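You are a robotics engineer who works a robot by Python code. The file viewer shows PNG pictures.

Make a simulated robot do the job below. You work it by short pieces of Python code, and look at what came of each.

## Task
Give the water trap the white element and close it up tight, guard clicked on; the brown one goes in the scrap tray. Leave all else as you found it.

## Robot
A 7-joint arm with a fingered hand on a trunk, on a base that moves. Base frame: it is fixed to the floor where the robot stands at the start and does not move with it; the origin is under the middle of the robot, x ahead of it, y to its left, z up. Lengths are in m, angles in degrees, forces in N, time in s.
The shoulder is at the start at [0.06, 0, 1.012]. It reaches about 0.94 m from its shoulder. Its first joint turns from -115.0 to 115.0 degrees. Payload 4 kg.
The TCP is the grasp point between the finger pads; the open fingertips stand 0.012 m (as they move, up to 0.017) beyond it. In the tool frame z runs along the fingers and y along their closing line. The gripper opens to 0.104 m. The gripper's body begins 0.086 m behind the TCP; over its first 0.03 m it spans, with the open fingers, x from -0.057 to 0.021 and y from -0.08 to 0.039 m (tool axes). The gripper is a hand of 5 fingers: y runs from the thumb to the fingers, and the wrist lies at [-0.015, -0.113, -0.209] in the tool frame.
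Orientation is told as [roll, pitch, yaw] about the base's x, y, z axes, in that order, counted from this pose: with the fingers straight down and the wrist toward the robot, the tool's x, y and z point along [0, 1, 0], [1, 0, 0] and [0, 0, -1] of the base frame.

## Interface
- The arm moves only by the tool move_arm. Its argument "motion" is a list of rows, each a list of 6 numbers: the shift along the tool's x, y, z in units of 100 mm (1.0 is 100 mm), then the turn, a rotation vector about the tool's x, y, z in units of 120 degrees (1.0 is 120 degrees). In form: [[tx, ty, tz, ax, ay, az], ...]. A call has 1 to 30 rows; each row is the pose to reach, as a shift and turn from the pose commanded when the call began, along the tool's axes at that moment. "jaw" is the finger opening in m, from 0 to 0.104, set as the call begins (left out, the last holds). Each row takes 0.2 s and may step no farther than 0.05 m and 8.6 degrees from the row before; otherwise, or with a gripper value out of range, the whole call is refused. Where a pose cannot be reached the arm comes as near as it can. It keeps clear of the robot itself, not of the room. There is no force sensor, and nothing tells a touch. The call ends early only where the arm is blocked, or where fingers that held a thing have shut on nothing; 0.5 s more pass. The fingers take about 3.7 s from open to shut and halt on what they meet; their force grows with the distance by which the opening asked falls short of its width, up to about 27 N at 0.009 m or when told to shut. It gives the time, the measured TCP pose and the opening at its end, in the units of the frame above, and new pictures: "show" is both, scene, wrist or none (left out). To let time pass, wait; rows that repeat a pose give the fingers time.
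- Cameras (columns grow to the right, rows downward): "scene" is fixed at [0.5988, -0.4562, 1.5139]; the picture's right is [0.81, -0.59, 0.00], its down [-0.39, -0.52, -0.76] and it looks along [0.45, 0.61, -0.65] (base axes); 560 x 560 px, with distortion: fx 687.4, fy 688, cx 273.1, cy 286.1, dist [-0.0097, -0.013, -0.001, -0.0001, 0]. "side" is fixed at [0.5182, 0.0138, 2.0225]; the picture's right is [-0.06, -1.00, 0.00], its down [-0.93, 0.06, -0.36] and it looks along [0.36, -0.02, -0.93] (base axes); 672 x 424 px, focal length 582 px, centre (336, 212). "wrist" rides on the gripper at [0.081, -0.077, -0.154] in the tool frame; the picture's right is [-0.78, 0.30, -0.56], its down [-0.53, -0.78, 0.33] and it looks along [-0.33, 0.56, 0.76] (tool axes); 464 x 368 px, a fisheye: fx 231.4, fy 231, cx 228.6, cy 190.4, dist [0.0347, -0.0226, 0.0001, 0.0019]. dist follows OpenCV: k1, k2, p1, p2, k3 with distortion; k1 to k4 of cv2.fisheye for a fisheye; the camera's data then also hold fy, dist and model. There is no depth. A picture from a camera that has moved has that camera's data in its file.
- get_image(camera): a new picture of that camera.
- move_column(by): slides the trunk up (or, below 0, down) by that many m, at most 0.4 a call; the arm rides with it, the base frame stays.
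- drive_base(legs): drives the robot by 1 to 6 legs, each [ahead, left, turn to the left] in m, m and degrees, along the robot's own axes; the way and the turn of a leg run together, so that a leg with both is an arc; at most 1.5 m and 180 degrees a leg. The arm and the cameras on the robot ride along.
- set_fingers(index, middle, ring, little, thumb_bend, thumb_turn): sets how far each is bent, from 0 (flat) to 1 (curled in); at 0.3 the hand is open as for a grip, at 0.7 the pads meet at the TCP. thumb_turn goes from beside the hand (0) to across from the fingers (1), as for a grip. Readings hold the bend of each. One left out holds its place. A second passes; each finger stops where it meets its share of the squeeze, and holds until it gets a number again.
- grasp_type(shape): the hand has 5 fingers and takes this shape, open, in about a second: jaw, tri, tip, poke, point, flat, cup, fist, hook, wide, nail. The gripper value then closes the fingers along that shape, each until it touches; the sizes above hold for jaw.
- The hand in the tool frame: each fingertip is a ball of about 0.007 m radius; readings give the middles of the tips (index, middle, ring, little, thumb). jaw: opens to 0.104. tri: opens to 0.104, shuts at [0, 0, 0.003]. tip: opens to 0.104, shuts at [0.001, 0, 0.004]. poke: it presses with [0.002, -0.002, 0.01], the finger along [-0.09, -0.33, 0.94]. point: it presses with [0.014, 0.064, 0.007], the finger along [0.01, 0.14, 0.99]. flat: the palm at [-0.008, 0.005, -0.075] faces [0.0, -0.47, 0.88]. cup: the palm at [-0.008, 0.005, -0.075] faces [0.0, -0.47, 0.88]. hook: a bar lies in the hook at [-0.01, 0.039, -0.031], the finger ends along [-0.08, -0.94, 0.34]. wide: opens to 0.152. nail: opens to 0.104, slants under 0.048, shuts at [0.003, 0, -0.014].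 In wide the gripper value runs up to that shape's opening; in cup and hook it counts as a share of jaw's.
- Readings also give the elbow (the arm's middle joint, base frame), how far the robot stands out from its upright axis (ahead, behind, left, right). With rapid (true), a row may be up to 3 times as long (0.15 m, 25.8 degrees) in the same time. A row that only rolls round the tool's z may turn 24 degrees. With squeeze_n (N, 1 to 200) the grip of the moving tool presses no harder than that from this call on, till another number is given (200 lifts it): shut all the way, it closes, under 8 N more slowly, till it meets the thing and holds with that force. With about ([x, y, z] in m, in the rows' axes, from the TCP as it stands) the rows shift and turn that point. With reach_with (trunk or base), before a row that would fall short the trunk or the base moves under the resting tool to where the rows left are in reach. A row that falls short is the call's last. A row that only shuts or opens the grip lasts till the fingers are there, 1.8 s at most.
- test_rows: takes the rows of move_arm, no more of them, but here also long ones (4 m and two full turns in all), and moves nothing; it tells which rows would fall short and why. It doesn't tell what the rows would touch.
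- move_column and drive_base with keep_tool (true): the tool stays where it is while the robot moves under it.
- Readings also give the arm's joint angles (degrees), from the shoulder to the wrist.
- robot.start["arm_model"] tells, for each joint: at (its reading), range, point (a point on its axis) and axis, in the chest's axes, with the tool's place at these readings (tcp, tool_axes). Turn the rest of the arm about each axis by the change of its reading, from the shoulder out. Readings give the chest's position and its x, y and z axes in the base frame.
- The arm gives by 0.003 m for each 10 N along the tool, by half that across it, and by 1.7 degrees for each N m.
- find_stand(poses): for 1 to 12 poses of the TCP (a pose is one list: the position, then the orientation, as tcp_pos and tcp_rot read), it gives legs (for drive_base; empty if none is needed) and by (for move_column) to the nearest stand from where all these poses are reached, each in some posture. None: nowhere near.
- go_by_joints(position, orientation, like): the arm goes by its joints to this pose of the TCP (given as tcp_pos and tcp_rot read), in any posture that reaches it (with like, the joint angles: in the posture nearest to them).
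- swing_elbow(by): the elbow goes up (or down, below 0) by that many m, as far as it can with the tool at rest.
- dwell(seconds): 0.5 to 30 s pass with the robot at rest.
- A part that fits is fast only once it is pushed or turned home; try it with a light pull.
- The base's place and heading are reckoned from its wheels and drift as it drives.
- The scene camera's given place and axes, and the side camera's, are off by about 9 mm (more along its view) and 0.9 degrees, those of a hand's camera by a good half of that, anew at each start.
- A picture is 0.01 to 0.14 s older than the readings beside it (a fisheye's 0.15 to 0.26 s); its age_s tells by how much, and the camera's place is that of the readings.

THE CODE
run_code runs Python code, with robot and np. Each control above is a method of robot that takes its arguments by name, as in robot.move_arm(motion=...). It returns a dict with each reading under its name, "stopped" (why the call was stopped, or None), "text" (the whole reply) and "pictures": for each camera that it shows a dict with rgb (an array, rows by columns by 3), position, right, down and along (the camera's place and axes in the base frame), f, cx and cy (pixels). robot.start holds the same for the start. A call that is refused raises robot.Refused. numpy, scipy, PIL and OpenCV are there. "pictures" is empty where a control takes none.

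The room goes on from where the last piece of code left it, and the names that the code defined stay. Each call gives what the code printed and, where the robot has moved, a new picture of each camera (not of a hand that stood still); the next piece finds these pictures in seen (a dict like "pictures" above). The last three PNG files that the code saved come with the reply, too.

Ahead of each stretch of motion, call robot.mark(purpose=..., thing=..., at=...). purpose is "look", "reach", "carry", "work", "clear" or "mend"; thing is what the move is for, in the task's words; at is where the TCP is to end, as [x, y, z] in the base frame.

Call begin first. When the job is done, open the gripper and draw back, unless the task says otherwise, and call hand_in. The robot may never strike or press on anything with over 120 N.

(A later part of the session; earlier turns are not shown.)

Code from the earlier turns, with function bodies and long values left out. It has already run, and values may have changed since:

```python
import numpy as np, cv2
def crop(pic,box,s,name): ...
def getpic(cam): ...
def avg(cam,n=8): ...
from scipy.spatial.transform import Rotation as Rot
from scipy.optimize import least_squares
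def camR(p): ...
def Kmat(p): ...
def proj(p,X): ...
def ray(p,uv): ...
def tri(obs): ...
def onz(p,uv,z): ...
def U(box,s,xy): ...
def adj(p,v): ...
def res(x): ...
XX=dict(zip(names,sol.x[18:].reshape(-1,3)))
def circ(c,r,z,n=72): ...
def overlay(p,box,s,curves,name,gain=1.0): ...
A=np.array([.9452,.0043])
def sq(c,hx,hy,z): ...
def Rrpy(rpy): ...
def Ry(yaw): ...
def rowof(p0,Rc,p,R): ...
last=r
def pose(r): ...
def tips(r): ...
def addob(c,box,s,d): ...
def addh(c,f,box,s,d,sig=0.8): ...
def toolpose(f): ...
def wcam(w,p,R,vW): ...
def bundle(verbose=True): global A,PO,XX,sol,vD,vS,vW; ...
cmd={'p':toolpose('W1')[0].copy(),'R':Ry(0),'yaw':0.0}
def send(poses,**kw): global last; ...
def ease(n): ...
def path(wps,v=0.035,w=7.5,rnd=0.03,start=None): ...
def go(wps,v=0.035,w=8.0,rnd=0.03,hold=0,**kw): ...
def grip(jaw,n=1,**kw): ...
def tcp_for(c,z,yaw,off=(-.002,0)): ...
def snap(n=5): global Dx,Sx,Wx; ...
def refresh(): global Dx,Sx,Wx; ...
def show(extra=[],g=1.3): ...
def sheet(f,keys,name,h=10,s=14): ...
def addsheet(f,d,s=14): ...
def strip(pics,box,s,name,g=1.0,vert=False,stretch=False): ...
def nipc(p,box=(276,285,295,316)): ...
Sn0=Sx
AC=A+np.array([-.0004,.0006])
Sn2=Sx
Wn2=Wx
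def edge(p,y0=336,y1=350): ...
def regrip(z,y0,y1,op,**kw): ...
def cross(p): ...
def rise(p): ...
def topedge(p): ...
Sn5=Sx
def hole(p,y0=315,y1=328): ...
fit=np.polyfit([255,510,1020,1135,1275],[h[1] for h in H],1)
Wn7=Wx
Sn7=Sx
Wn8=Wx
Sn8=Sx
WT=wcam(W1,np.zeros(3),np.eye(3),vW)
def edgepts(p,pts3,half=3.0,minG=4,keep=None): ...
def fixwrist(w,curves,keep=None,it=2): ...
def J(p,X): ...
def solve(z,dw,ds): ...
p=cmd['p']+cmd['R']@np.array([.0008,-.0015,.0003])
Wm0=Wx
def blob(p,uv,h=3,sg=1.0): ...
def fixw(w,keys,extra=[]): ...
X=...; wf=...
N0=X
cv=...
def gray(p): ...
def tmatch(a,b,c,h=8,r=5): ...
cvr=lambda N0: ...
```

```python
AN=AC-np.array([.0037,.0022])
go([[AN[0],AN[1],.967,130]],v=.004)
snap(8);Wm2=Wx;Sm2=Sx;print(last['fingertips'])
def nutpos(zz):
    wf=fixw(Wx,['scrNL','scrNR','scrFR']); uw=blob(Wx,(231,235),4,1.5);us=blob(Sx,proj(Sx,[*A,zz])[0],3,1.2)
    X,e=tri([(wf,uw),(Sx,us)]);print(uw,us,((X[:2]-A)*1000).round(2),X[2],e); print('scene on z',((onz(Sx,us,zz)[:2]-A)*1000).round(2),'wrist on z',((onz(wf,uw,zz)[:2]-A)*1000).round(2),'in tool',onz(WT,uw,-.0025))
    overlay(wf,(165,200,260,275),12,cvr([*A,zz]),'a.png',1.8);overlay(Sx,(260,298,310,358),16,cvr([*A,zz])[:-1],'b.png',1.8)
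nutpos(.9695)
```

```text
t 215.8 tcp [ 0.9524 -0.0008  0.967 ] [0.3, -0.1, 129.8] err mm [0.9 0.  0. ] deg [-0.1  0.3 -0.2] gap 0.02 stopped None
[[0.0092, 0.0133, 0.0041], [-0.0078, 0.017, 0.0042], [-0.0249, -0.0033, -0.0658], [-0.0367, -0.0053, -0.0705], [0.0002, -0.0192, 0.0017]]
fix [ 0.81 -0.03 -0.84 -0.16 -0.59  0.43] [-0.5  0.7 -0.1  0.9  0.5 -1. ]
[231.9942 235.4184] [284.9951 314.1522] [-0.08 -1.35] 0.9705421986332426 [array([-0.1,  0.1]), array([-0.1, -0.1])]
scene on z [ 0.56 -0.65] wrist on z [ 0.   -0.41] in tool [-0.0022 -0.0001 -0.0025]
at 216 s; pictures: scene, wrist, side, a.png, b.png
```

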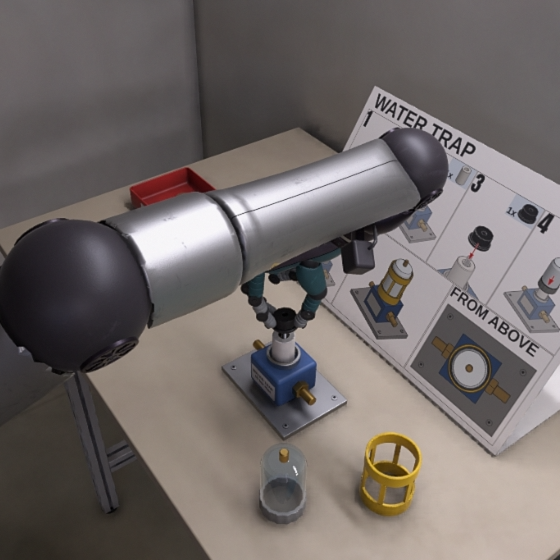

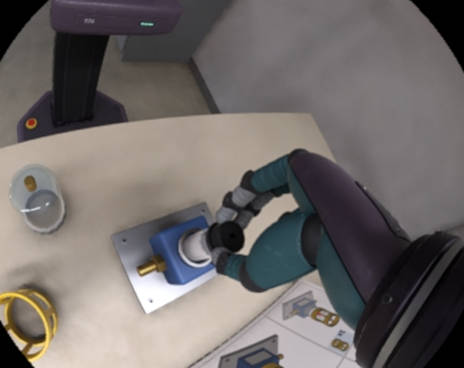

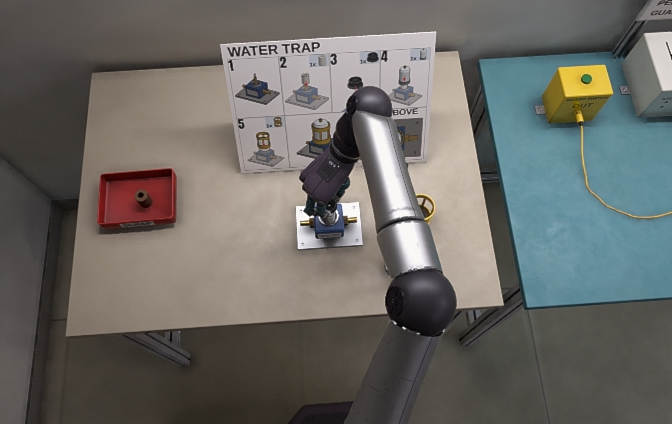

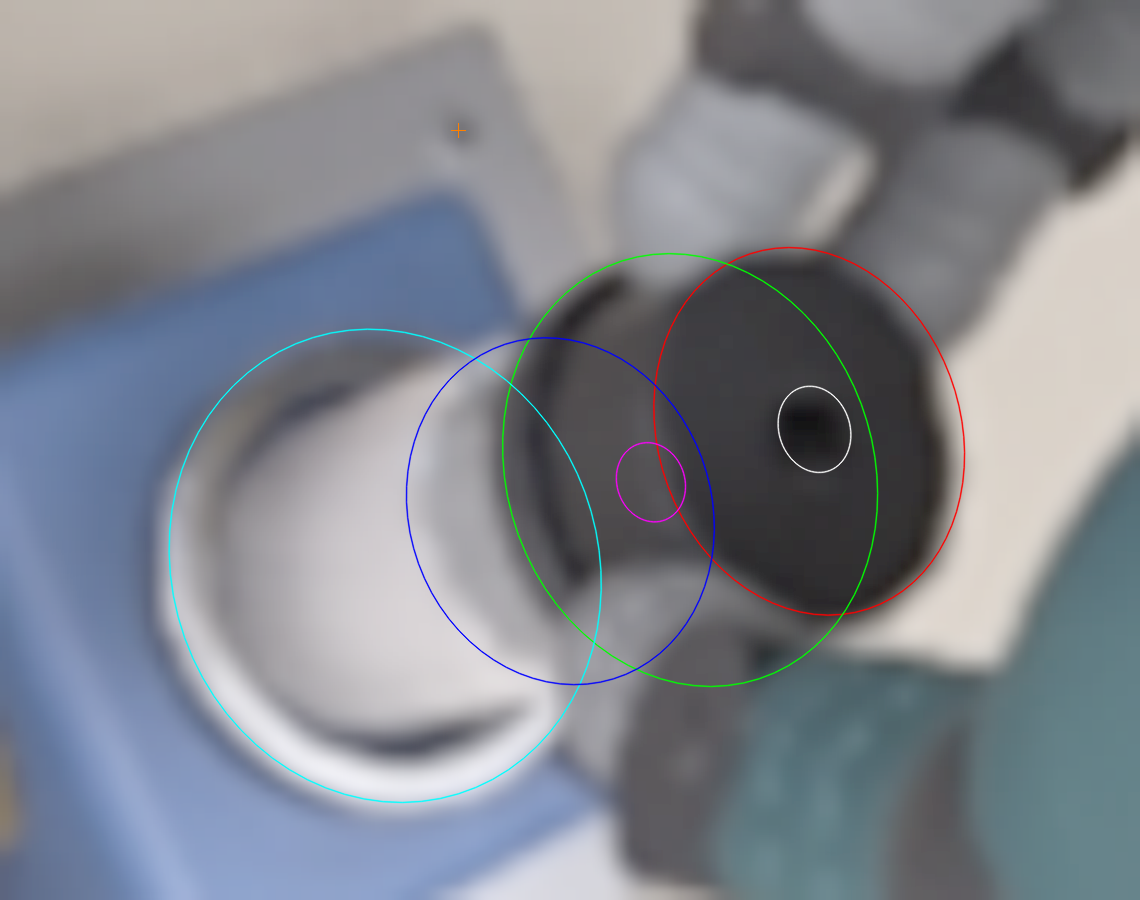

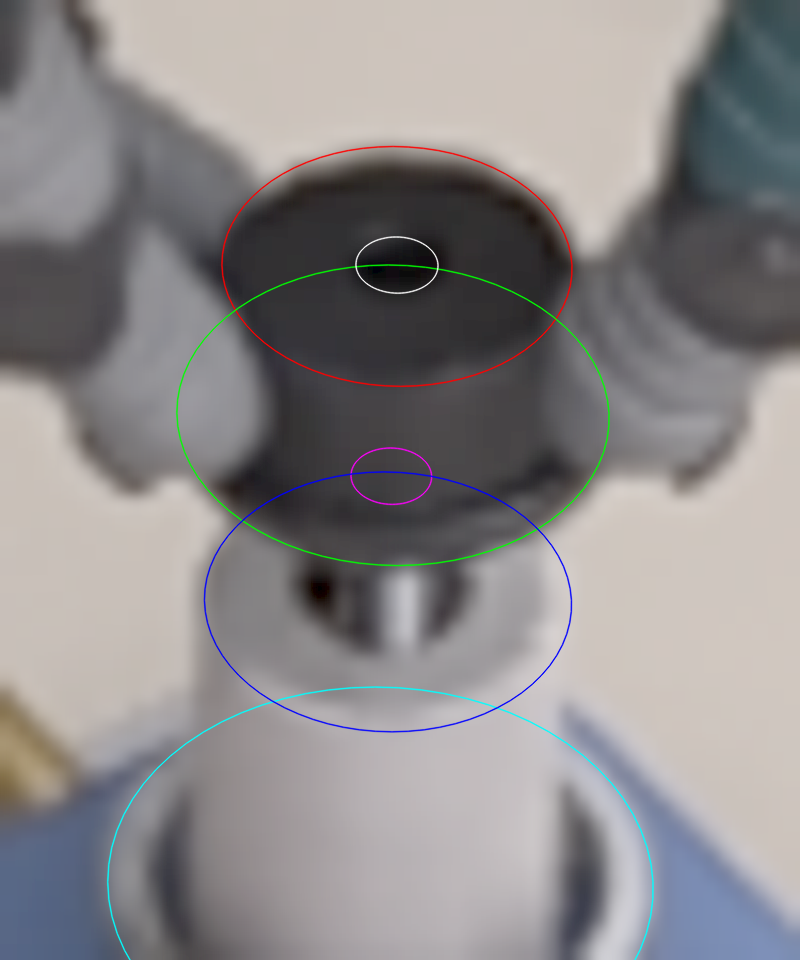

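```python
AN=AN+np.array([-.0005,.0004])
go([[AN[0],AN[1],.9665,130],[AN[0],AN[1],.957,130]],v=.003,rnd=.001)
snap();print(blob(Sx,proj(Sx,[*A,.96])[0],3,1.2),proj(Sx,[*A,.9595]))
if last['tcp_pos'][2]<.959:
    go([[AN[0],AN[1],.9515,130]],v=.003)
snap(8);Wm3=Wx;Sm3=Sx;print(last['fingertips'])
nutpos(.9555)
```

```text
t 217.3 tcp [ 0.951  -0.001   0.9599] [0.2, -0.1, 129.8] err mm [-0.  -0.6  2.9] deg [-0.1  0.2 -0.2] gap 0.0201 stopped None
[283.9242 319.0817] [[284.1136 320.2249]]
[[0.0072, 0.013, 0.0042], [-0.0093, 0.0172, 0.003], [-0.0249, -0.0033, -0.0658], [-0.0367, -0.0053, -0.0705], [-0.0003, -0.0195, 0.0026]]
fix [ 0.85  0.42 -0.72  0.11 -0.52  0.13] [-0.3  0.7  0.2  0.7  0.3 -1. ]
[232.045  236.9258] [283.8925 318.8842] [-0.57 -0.5 ] 0.9621042170618365 [array([ 0.3, -0.2]), array([0.1, 0.2])]
scene on z [3.69 5.35] wrist on z [0.15 4.01] in tool [-0.0027 -0.0013 -0.0025]
at 217 s; pictures: scene, wrist, side, a.png, b.png
```

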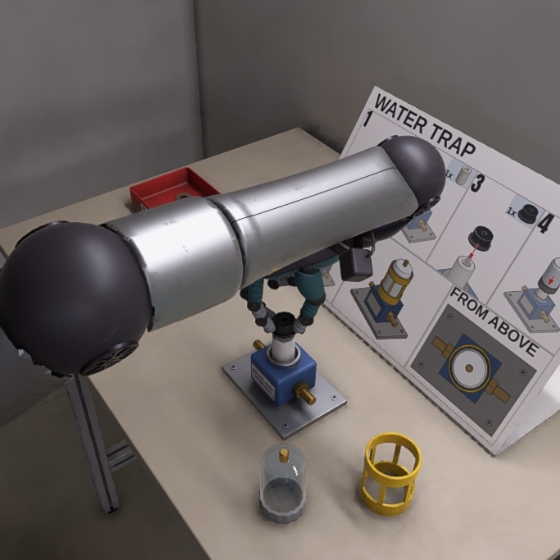

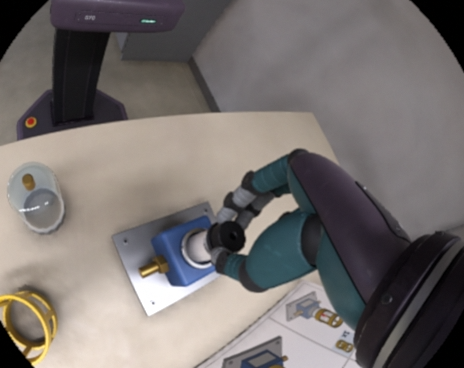

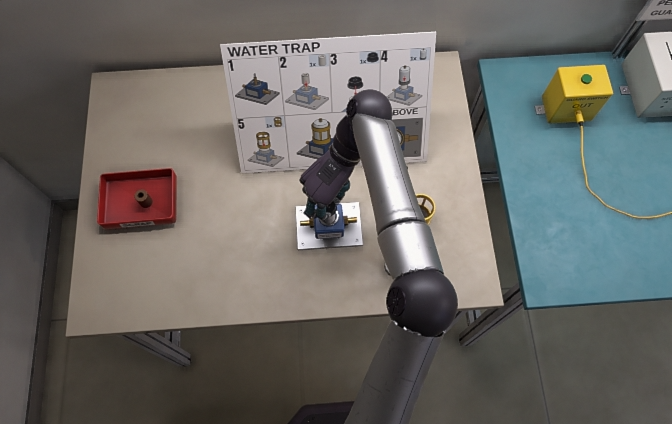

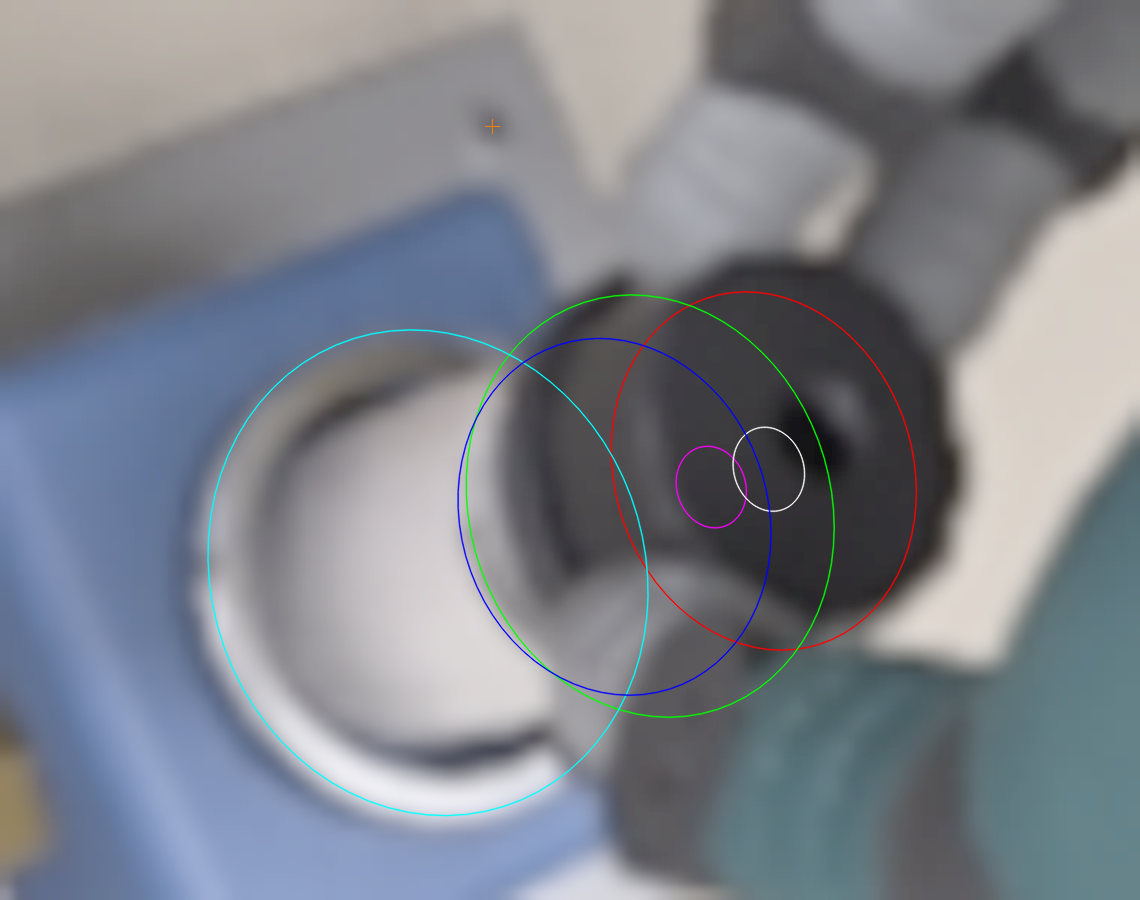

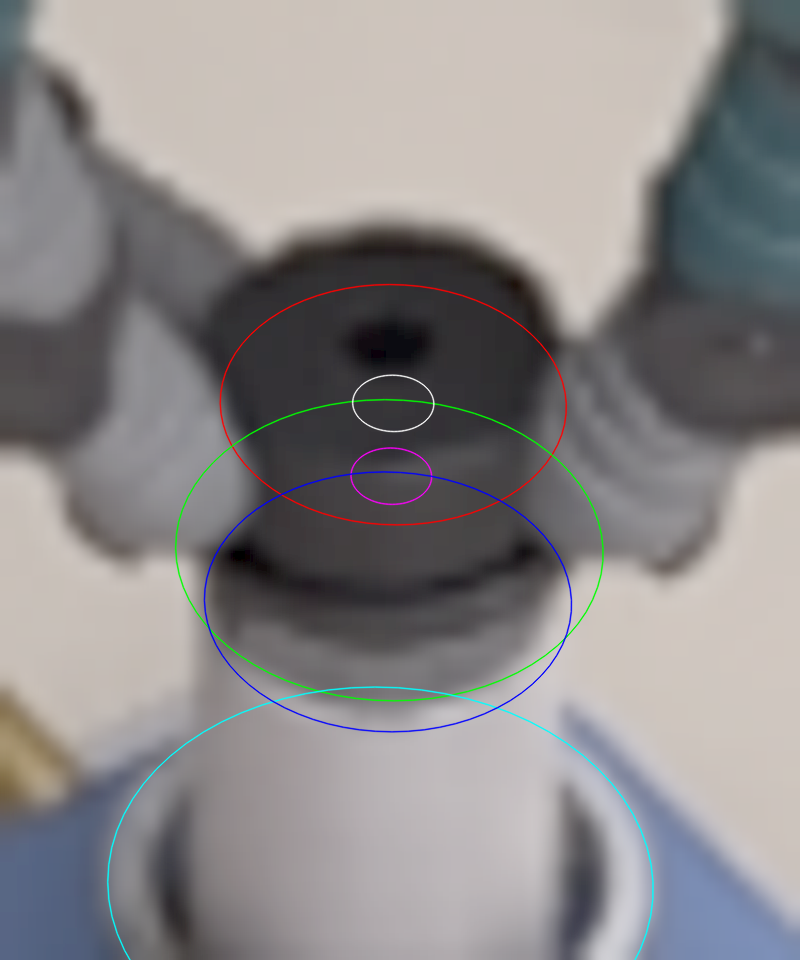

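```python
def kk(y): return np.array([np.interp(y,[-125,-37,130],[0,.001,.0018]),np.interp(y,[-125,-37,130],[0,.0006,.0008])])
def axp(y,z,off=(0,0)): return np.r_[AC-kk(y)-(Ry(y)@np.array([off[0],off[1],0]))[:2],z]
def turn(y1,z1,off=(0,0),w=14,**kw):
    y0=cmd['yaw'];z0=cmd['p'][2]; n=max(1,int(np.ceil(abs(y1-y0)/w*1.29))); d0=cmd['p']-axp(y0,z0,off)
    r=send([(axp(y0+(y1-y0)*t,z0+(z1-z0)*t,off)+d0*(1-t),Ry(y0+(y1-y0)*t)) for t in ease(n)],**kw); cmd['yaw']=y1; return r
offN=(-.0025,-.0008)
print(axp(130,.957,offN),cmd['p'])
robot.mark(purpose='work',thing='black nut of the water trap',at=[A[0],A[1],.953])
turn(70,.957,offN,w=8)
snap(8);print(last['fingertips'])
nutpos(.959)
```

```text
[ 0.951  -0.0004  0.957 ] [ 0.951  -0.0004  0.957 ]
t 220.7 tcp [0.9517 0.0037 0.9568] [0.1, 0.2, 70.0] err mm [ 0.1  1.5 -0.2] deg [-0.2  0.2 -0. ] gap 0.0191 stopped None
[[0.0094, 0.0126, 0.0037], [-0.0082, 0.0191, 0.0037], [-0.0249, -0.0033, -0.0658], [-0.0367, -0.0053, -0.0705], [-0.0011, -0.0186, 0.0027]]
fix [ 1.07 -0.17 -0.72 -0.14 -0.58 -0.15] [ 0.5  1.4 -0.  -0.7 -0.1 -0.4]
[232.6191 236.6927] [285.6449 309.6262] [-5.44 -3.79] 0.9765589712797843 [array([ 7.5, -0.2]), array([-3.1,  3.6])]
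scene on z [12.71 14.2 ] wrist on z [-0.11 -0.09] in tool [-0.0031 -0.0008 -0.0025]
at 221 s; pictures: scene, wrist, side, a.png, b.png
```

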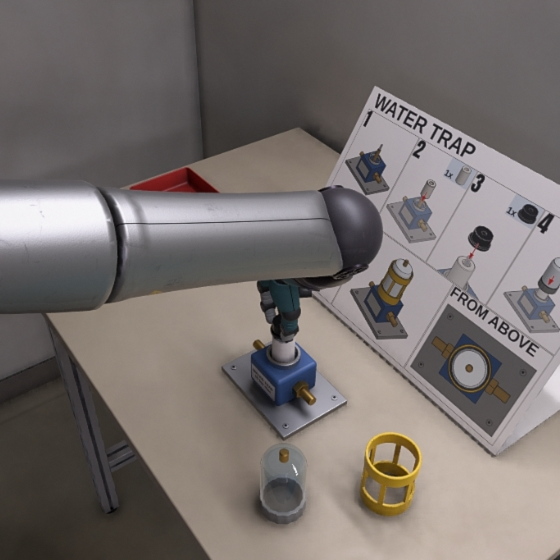

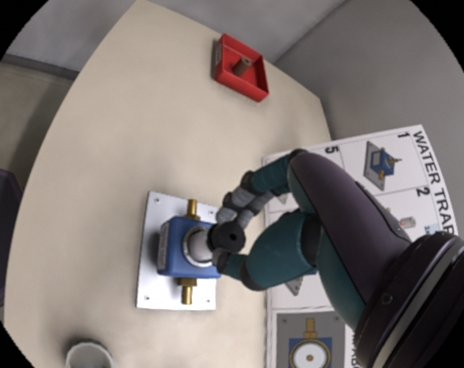

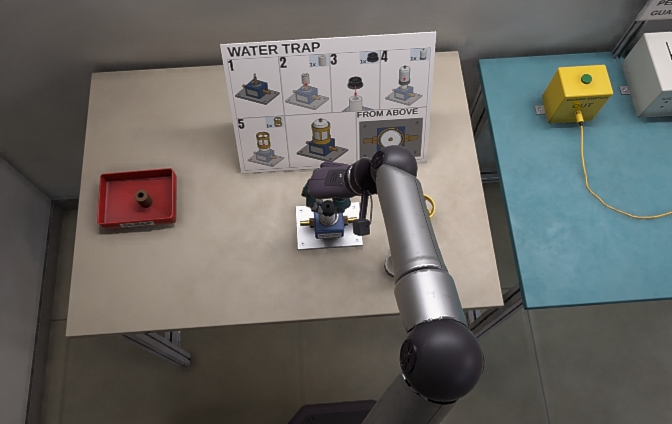

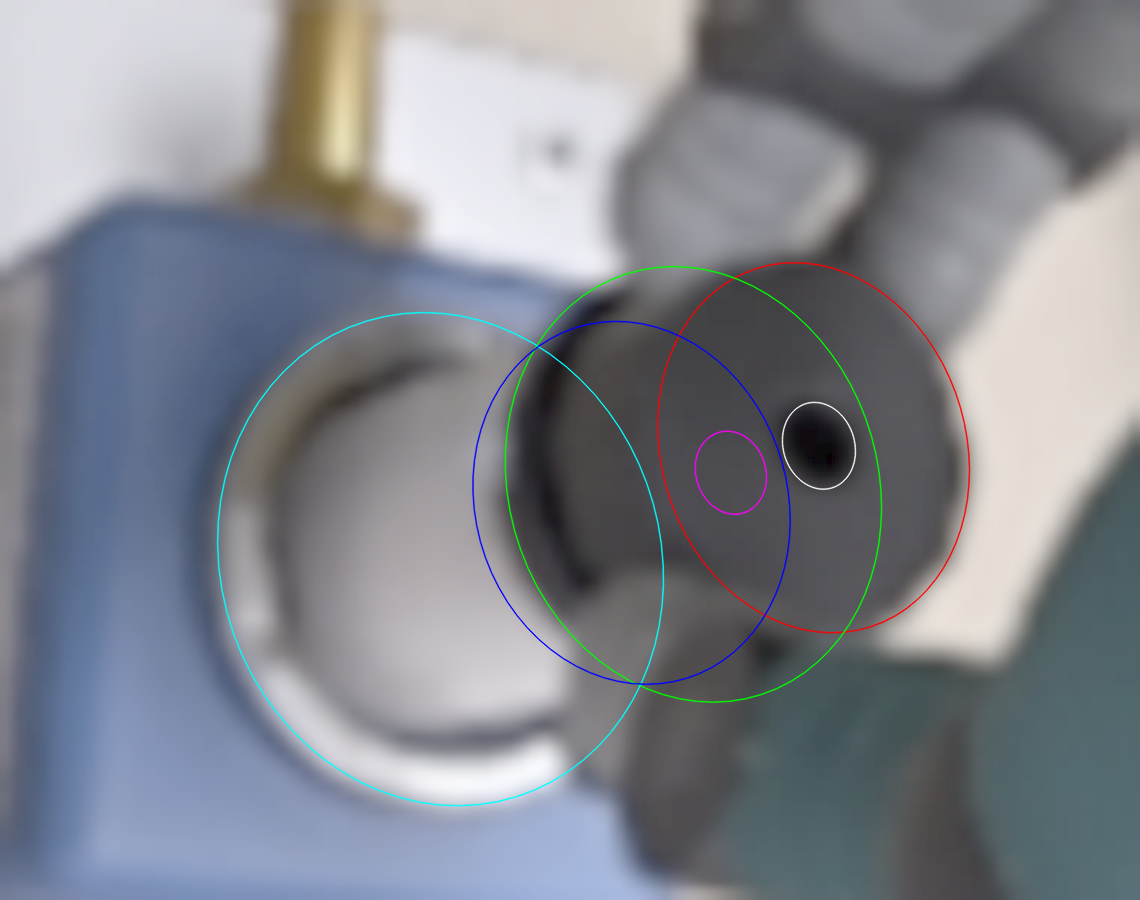

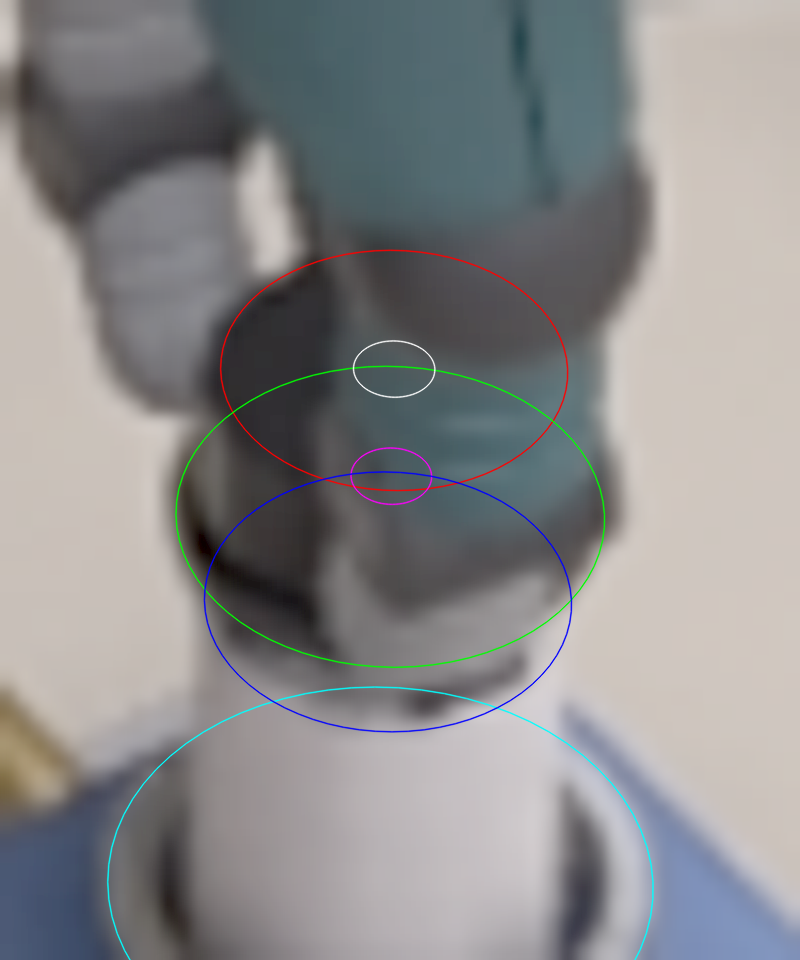

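```python
turn(-10,.9522,offN,w=10)
snap(8);print(last['fingertips'],hole(Sx),np.polyval(fit,[1440,1300]))
strip([Sn5,Sx],(262,308,308,362),13,'a.png',1.6)
```

```text
t 223.4 tcp [0.9565 0.0019 0.9531] [0.0, -0.4, -10.1] err mm [ 1.2 -1.1  0.9] deg [-0.1 -0.4 -0.1] gap 0.0179 stopped None
[[0.0094, 0.0126, 0.0037], [-0.0076, 0.0167, 0.0038], [-0.0249, -0.0033, -0.0658], [-0.0367, -0.0053, -0.0705], [-0.0011, -0.0186, 0.0027]] (np.float64(284.3148083984852), np.float64(322.8764370828867)) [322.6778 322.9055]
at 223 s; pictures: scene, wrist, side, a.png
```

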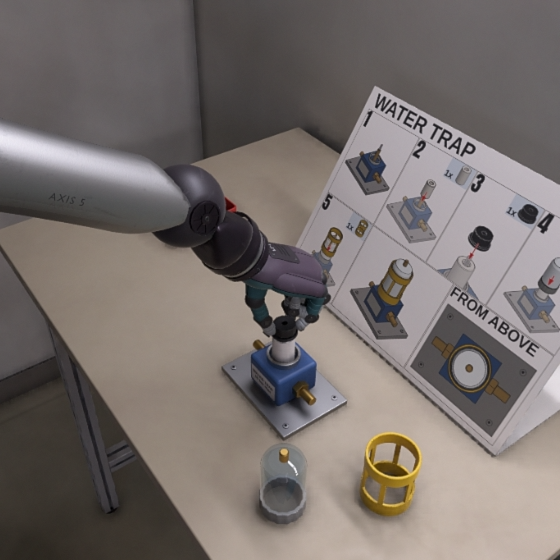

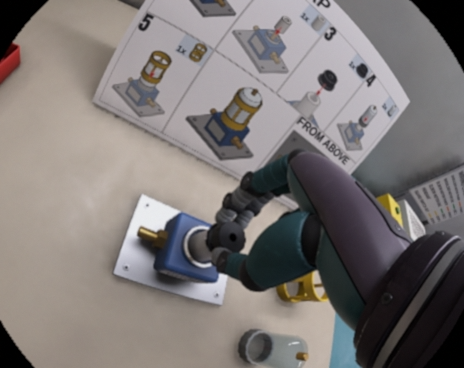

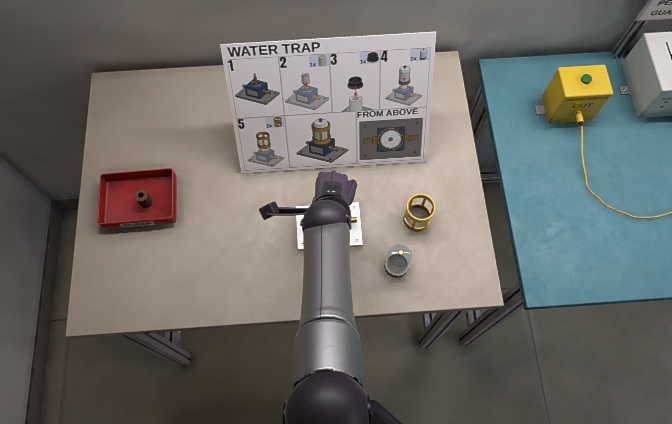

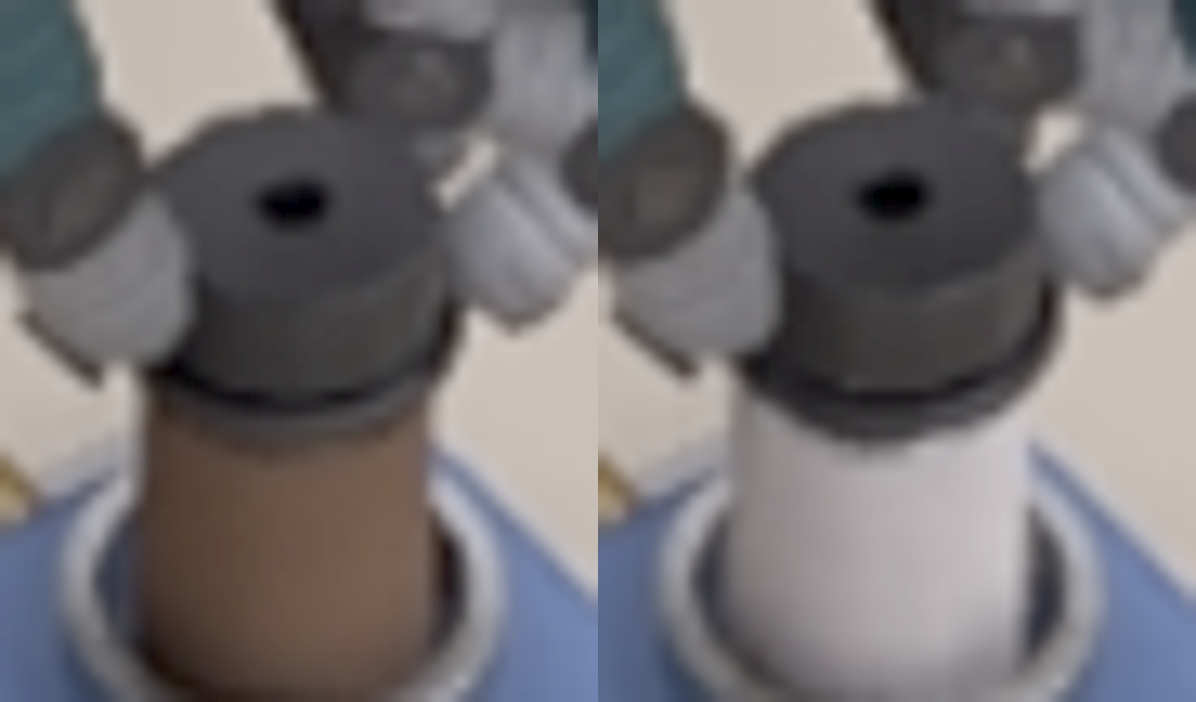

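```python
turn(-125,.951,offN,w=14)
def regrip2(z,y1,op,**kw):
    y0=cmd['yaw']
    send([(cmd['p'],cmd['R'])]*2+[(axp(y0,z),Ry(y0))]*3,jaw=op)
    turn(y1,z,w=22)
    snap(); So=Sx
    grip(0.0,**kw); return So
tin=255
So=regrip2(.9532,130,.042); print(tin,hole(So),(topedge(Sn0)-topedge(So))/.61)
turn(-125,.9518); tin+=255
So2=regrip2(.9526,130,.042); print(tin,hole(So2),(topedge(Sn0)-topedge(So2))/.61)
strip([Sn0,So,So2],(262,308,308,362),10,'a.png',1.6)
```

```text
t 225.9 tcp [ 0.9563 -0.0027  0.9526] [0.1, -0.3, -125.1] err mm [-0.5 -2.   1.6] deg [-0.3  0.1 -0.1] gap 0.0178 stopped None
t 228.4 tcp [0.9564 0.0029 0.9512] [-0.4, -0.1, -124.9] err mm [ 1.2  1.5 -2. ] deg [0.1 0.4 0.1] gap 0.043 stopped None
t 232.6 tcp [0.9544 0.0018 0.9525] [-0.2, -0.1, 130.1] err mm [ 1.   1.2 -0.7] deg [ 0.2 -0.1  0.1] gap 0.043 stopped None
t 234.6 tcp [0.9539 0.0018 0.9521] [-0.1, -0.1, 130.0] err mm [ 0.5  1.2 -1.1] deg [ 0.1 -0.  -0. ] gap 0.0218 stopped None
 tips [[0.0087, 0.0146, 0.0042], [-0.0092, 0.0175, 0.0026], [-0.0248, -0.0067, -0.0597], [-0.0358, -0.0088, -0.066], [0.0006, -0.0192, 0.0024]] bend [0.64, 0.62, 0.98, 0.99, 0.61, 1.0]
255 (np.float64(284.7782453298569), np.float64(323.0102877030149)) 3.2475605655866864
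t 239.9 tcp [0.9562 0.0003 0.9508] [0.6, -0.5, -125.2] err mm [ 1.  -1.1 -1. ] deg [-0.8 -0.2 -0.2] gap 0.0176 stopped None
t 241.8 tcp [0.9554 0.0017 0.9494] [0.0, -0.1, -125.1] err mm [ 0.2  0.3 -3.2] deg [-0.1  0.1 -0.1] gap 0.0423 stopped None
t 245.7 tcp [0.9539 0.     0.9528] [0.0, -0.2, 130.0] err mm [ 0.5 -0.6  0.2] deg [ 0.2  0.1 -0. ] gap 0.0423 stopped None
t 247.5 tcp [0.9544 0.0002 0.9523] [-0.1, -0.3, 129.9] err mm [ 1.  -0.4 -0.3] deg [ 0.3  0.1 -0.1] gap 0.0179 stopped None
 tips [[0.0084, 0.0151, 0.0042], [-0.0089, 0.0172, 0.0036], [-0.0248, -0.007, -0.0616], [-0.0362, -0.0068, -0.0667], [0.0003, -0.0192, 0.003]] bend [0.64, 0.62, 0.99, 1.0, 0.61, 1.0]
510 (np.float64(284.83443911373615), np.float64(323.43840047717094)) 2.674257746695439
at 247 s; pictures: scene, wrist, side, a.png
```

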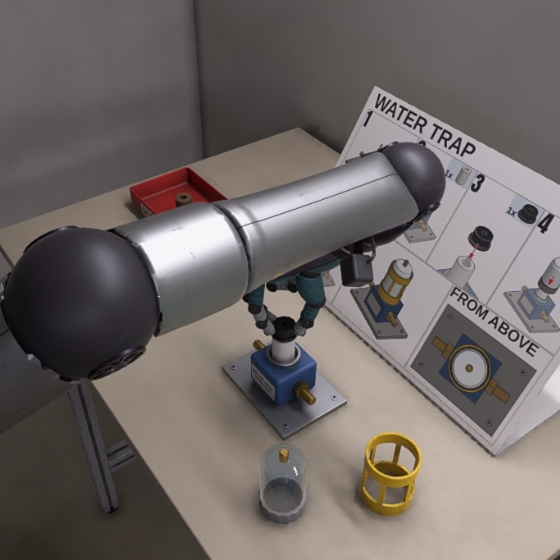

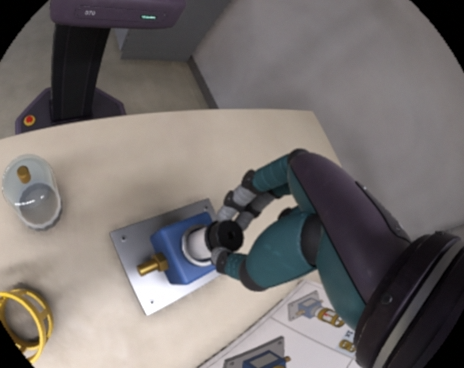

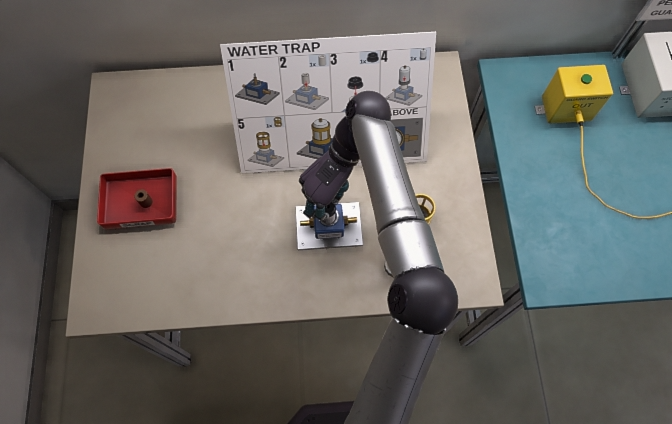

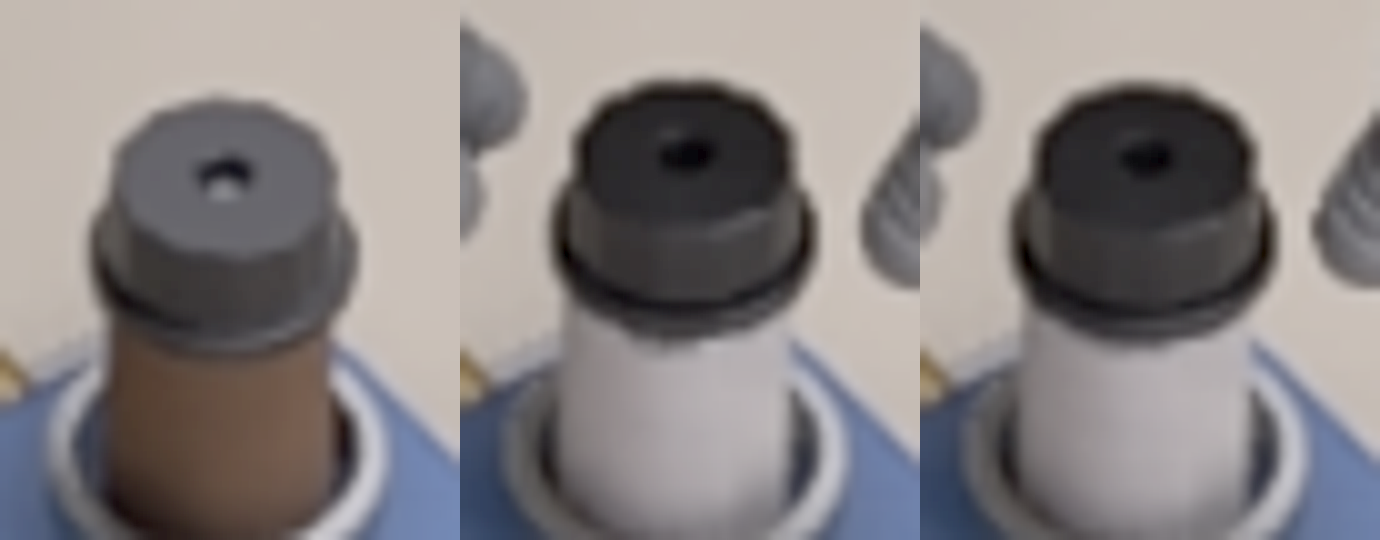

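```python
Sos=[]
for z in (.952,.9513,.9507):
    robot.mark(purpose='work',thing='black nut of the water trap',at=[A[0],A[1],z])
    turn(-125,z-.0003); tin+=255
    if last['stopped']: break
    So=regrip2(z,130,.042); Sos.append(So); print(tin,hole(So),(topedge(Sn0)-topedge(So))/.61)
strip([Sn2]+Sos[-2:],(262,308,308,362),10,'a.png',1.6)
```

```text
t 252.9 tcp [0.9537 0.0021 0.9504] [-0.1, -0.4, -125.3] err mm [-1.5  0.7 -1.3] deg [-0.3  0.3 -0.3] gap 0.0171 stopped None
t 254.8 tcp [0.9561 0.0024 0.9515] [0.0, -0.2, -125.1] err mm [ 0.9  1.  -0.5] deg [-0.2  0.1 -0.1] gap 0.043 stopped None
t 258.7 tcp [ 0.9534 -0.001   0.9524] [0.1, 0.0, 130.0] err mm [-0.  -1.6  0.4] deg [-0.1  0.1 -0. ] gap 0.043 stopped None
t 260.7 tcp [ 0.9532 -0.0013  0.9523] [0.3, -0.1, 129.9] err mm [-0.2 -1.9  0.3] deg [-0.1  0.3 -0.1] gap 0.0202 stopped None
 tips [[0.0091, 0.015, 0.0036], [-0.0089, 0.0164, 0.0045], [-0.0252, -0.0068, -0.0601], [-0.036, -0.007, -0.0653], [0.0004, -0.0195, 0.0027]] bend [0.65, 0.62, 0.98, 0.99, 0.61, 1.0]
765 (np.float64(284.3773289322853), np.float64(323.5360304117203)) 1.9004194323041494
t 266.0 tcp [ 0.9555 -0.001   0.9511] [0.1, -0.4, -125.5] err mm [ 0.3 -2.4  0.1] deg [-0.4  0.1 -0.5] gap 0.0185 stopped None
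t 267.9 tcp [0.9551 0.0025 0.9511] [0.2, -0.1, -125.0] err mm [-0.1  1.1 -0.2] deg [-0.2 -0.1  0. ] gap 0.0435 stopped None
t 271.8 tcp [0.9545 0.0005 0.9499] [-0.1, -0.2, 130.0] err mm [ 1.1 -0.1 -1.4] deg [ 0.2  0.1 -0. ] gap 0.0435 stopped None
t 273.8 tcp [0.9549 0.0009 0.9495] [0.0, -0.3, 129.8] err mm [ 1.5  0.3 -1.8] deg [ 0.2  0.2 -0.2] gap 0.0191 stopped None
 tips [[0.0085, 0.0146, 0.0042], [-0.0085, 0.0165, 0.0036], [-0.0247, -0.0071, -0.0624], [-0.0361, -0.0071, -0.067], [0.0, -0.0201, 0.0035]] bend [0.64, 0.62, 0.99, 1.0, 0.6, 1.0]
1020 (np.float64(284.74010986089706), np.float64(324.16523879766464)) 1.3165772141163512
t 279.1 tcp [0.9551 0.0005 0.95  ] [0.0, -0.3, -125.2] err mm [-0.1 -0.9 -0.4] deg [-0.2  0.2 -0.2] gap 0.0173 stopped None
t 281.1 tcp [0.9548 0.0011 0.9496] [0.0, 0.1, -125.1] err mm [-0.4 -0.3 -1.1] deg [ 0.1 -0.1 -0.1] gap 0.043 stopped None
t 284.8 tcp [0.9541 0.0002 0.9493] [-0.2, -0.1, 129.8] err mm [ 0.7 -0.4 -1.4] deg [ 0.2 -0.1 -0.2] gap 0.0429 stopped None
t 286.8 tcp [ 0.954  -0.0001  0.9501] [-0.1, -0.1, 129.8] err mm [ 0.6 -0.7 -0.6] deg [ 0.1 -0.  -0.2] gap 0.0211 stopped None
 tips [[0.0076, 0.0152, 0.0042], [-0.009, 0.0182, 0.0043], [-0.0249, -0.007, -0.0609], [-0.0356, -0.0073, -0.0667], [-0.0002, -0.019, 0.0028]] bend [0.64, 0.62, 0.99, 1.0, 0.61, 1.0]
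1275 (np.float64(284.29386207461357), np.float64(324.91740012168884)) 0.7671956572340553
at 287 s; pictures: scene, wrist, side, a.png
```

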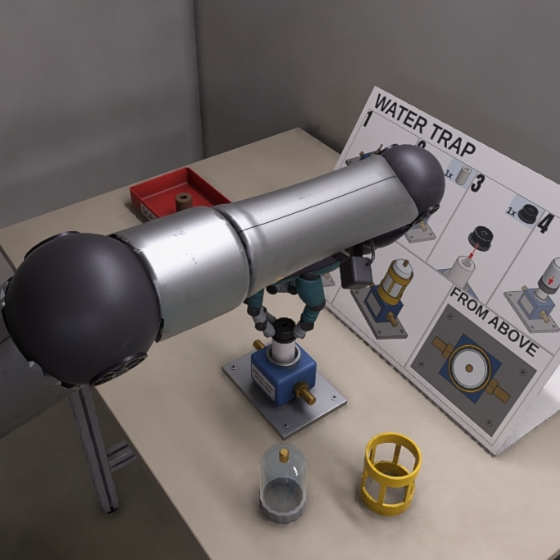

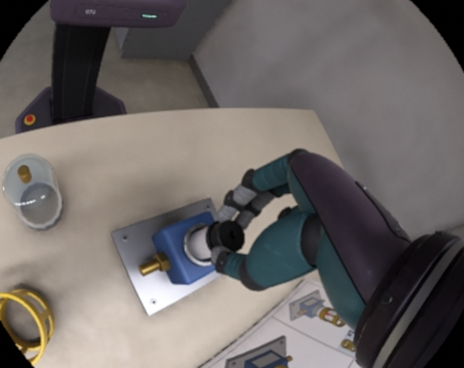

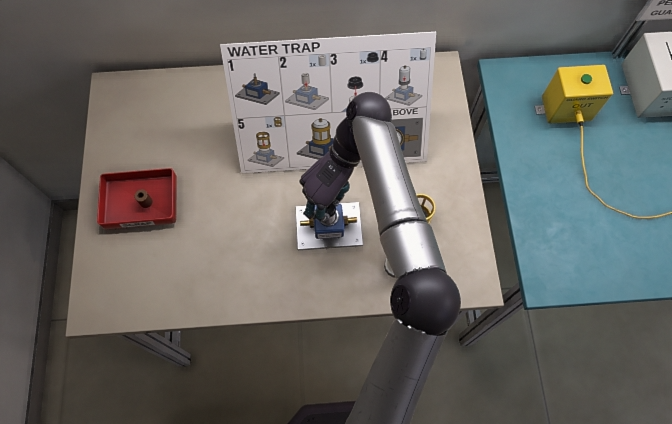

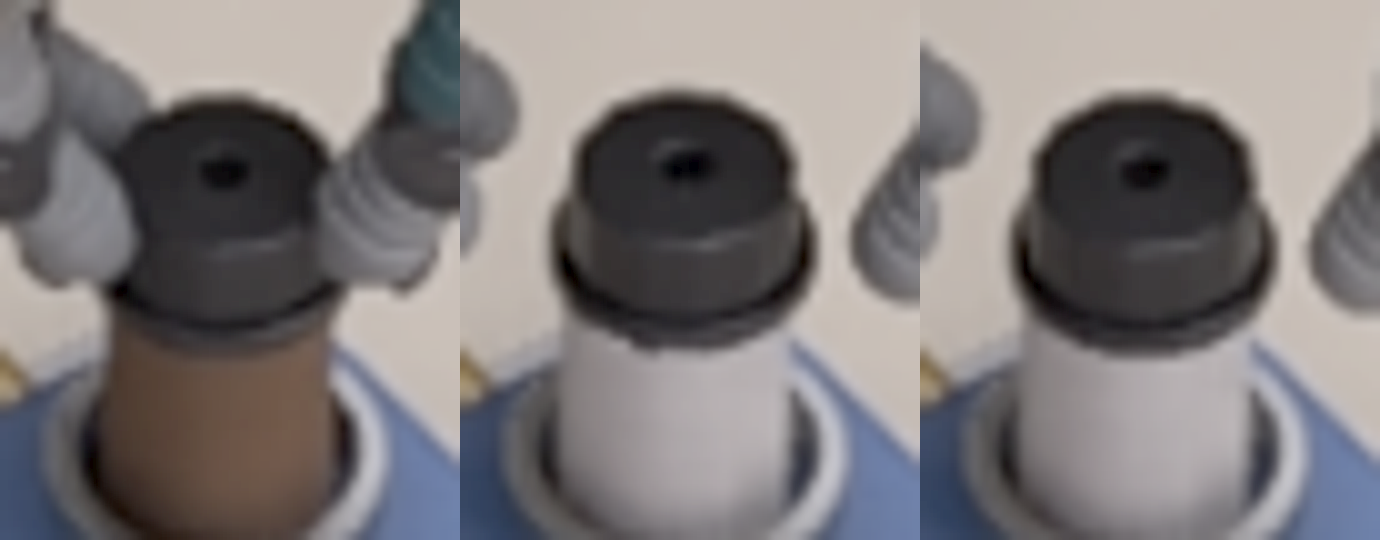

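```python
robot.mark(purpose='work',thing='black nut of the water trap',at=[A[0],A[1],.950])
Wt=[]
turn(-60,.9502);snap();Wt.append(Wx);print(last['fingertips'])
turn(-125,.950,w=9);snap();Wt.append(Wx);print(last['fingertips'])
strip(Wt,(195,195,265,275),9,'c.png',1.8)
```

```text
t 291.0 tcp [0.9557 0.0008 0.9506] [0.1, -0.4, -60.2] err mm [ 1.2 -0.1  0.4] deg [-0.3 -0.3 -0.2] gap 0.0198 stopped None
[[0.0085, 0.0149, 0.0048], [-0.0089, 0.0178, 0.004], [-0.0258, -0.0049, -0.0661], [-0.0372, -0.006, -0.0712], [0.0006, -0.0178, 0.0023]]
t 293.3 tcp [0.9559 0.0003 0.9492] [0.3, -0.4, -125.2] err mm [ 0.7 -1.1 -0.8] deg [-0.5 -0.  -0.2] gap 0.0187 stopped None
[[0.0086, 0.0149, 0.0026], [-0.0089, 0.0178, 0.004], [-0.0258, -0.0049, -0.0661], [-0.0372, -0.006, -0.0712], [0.0018, -0.018, 0.0034]]
at 293 s; pictures: scene, wrist, side, c.png
```

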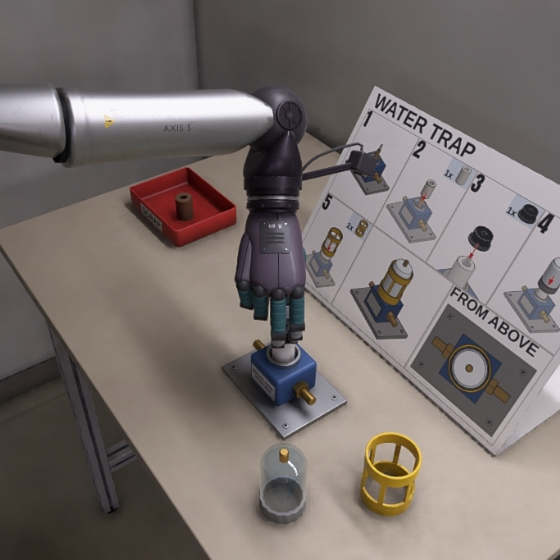

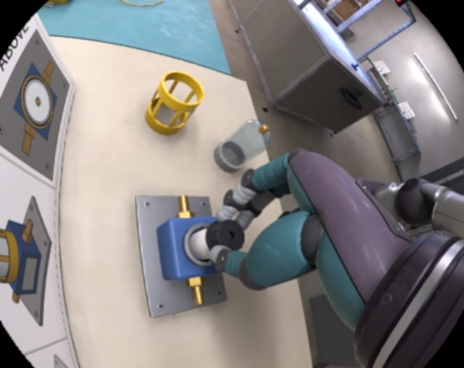

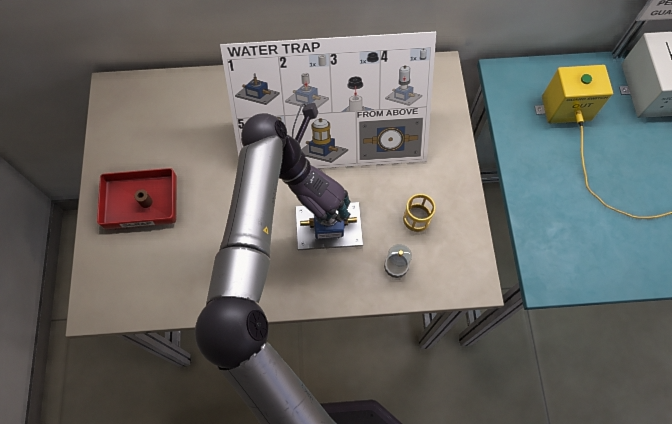

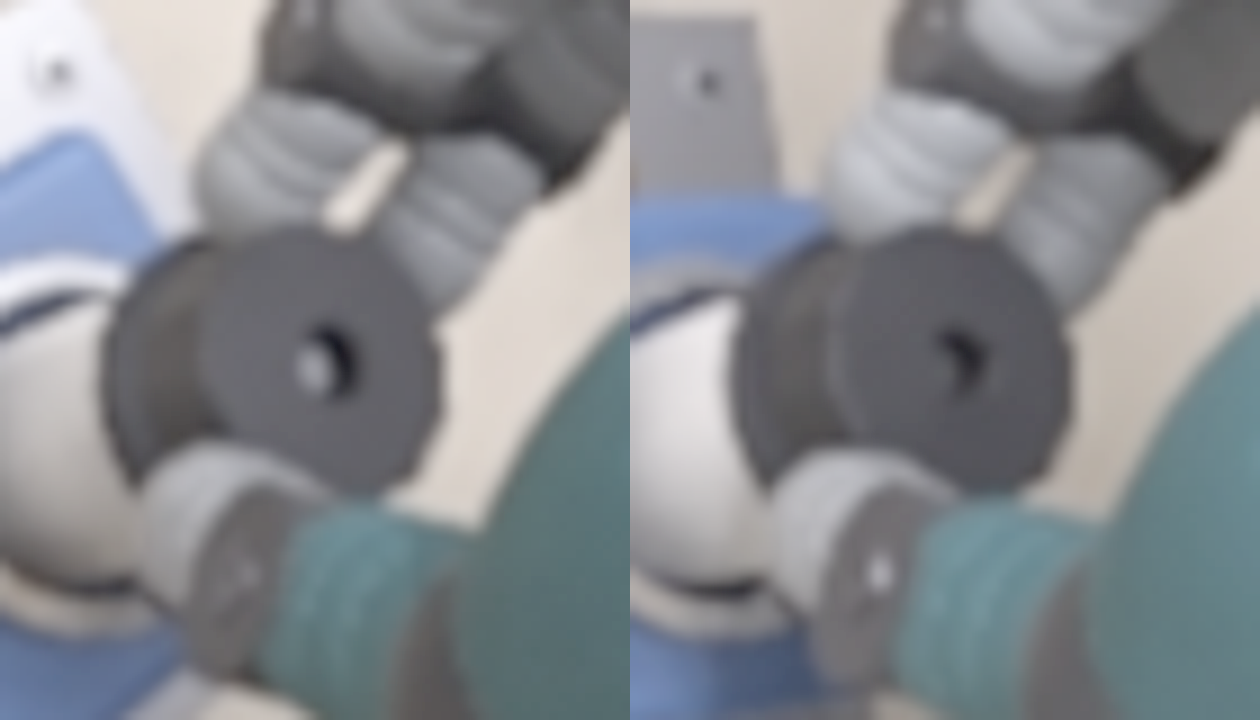

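```python
So=regrip2(.9503,10,.042); snap();Wt=[Wx];St=[Sx]
turn(-35,.950,w=7);snap();Wt.append(Wx);St.append(Sx);print(last['fingertips'])
strip(Wt,(195,195,265,275),9,'c.png',1.8)
strip([Sn0,So,Sx],(262,308,308,362),10,'a.png',1.6)
```

```text
t 295.3 tcp [0.9554 0.0017 0.9488] [-0.1, -0.2, -125.2] err mm [ 0.2  0.3 -1.5] deg [-0.1  0.2 -0.2] gap 0.0418 stopped None
t 297.6 tcp [0.9538 0.0009 0.9492] [-0.2, 0.0, 9.6] err mm [-0.2  0.2 -1.1] deg [-0.2 -0.  -0.4] gap 0.0418 stopped None
t 299.4 tcp [0.955  0.0007 0.9493] [0.0, -0.1, 9.4] err mm [ 1.  0. -1.] deg [ 0.  -0.1 -0.6] gap 0.0192 stopped None
 tips [[0.009, 0.0162, 0.0047], [-0.0096, 0.018, 0.004], [-0.0241, -0.007, -0.0614], [-0.0363, -0.008, -0.0662], [-0.0004, -0.0176, 0.0039]] bend [0.63, 0.61, 0.99, 1.0, 0.61, 1.0]
t 301.6 tcp [0.9553 0.0014 0.9496] [0.1, -0.1, -35.2] err mm [ 1.1  0.6 -0.4] deg [ 0.  -0.1 -0.2] gap 0.0179 stopped None
[[0.009, 0.0162, 0.0047], [-0.0087, 0.0188, 0.005], [-0.0256, -0.0037, -0.0656], [-0.0368, -0.0048, -0.0709], [-0.0004, -0.0176, 0.0039]]
at 302 s; pictures: scene, wrist, side, c.png, a.png
```

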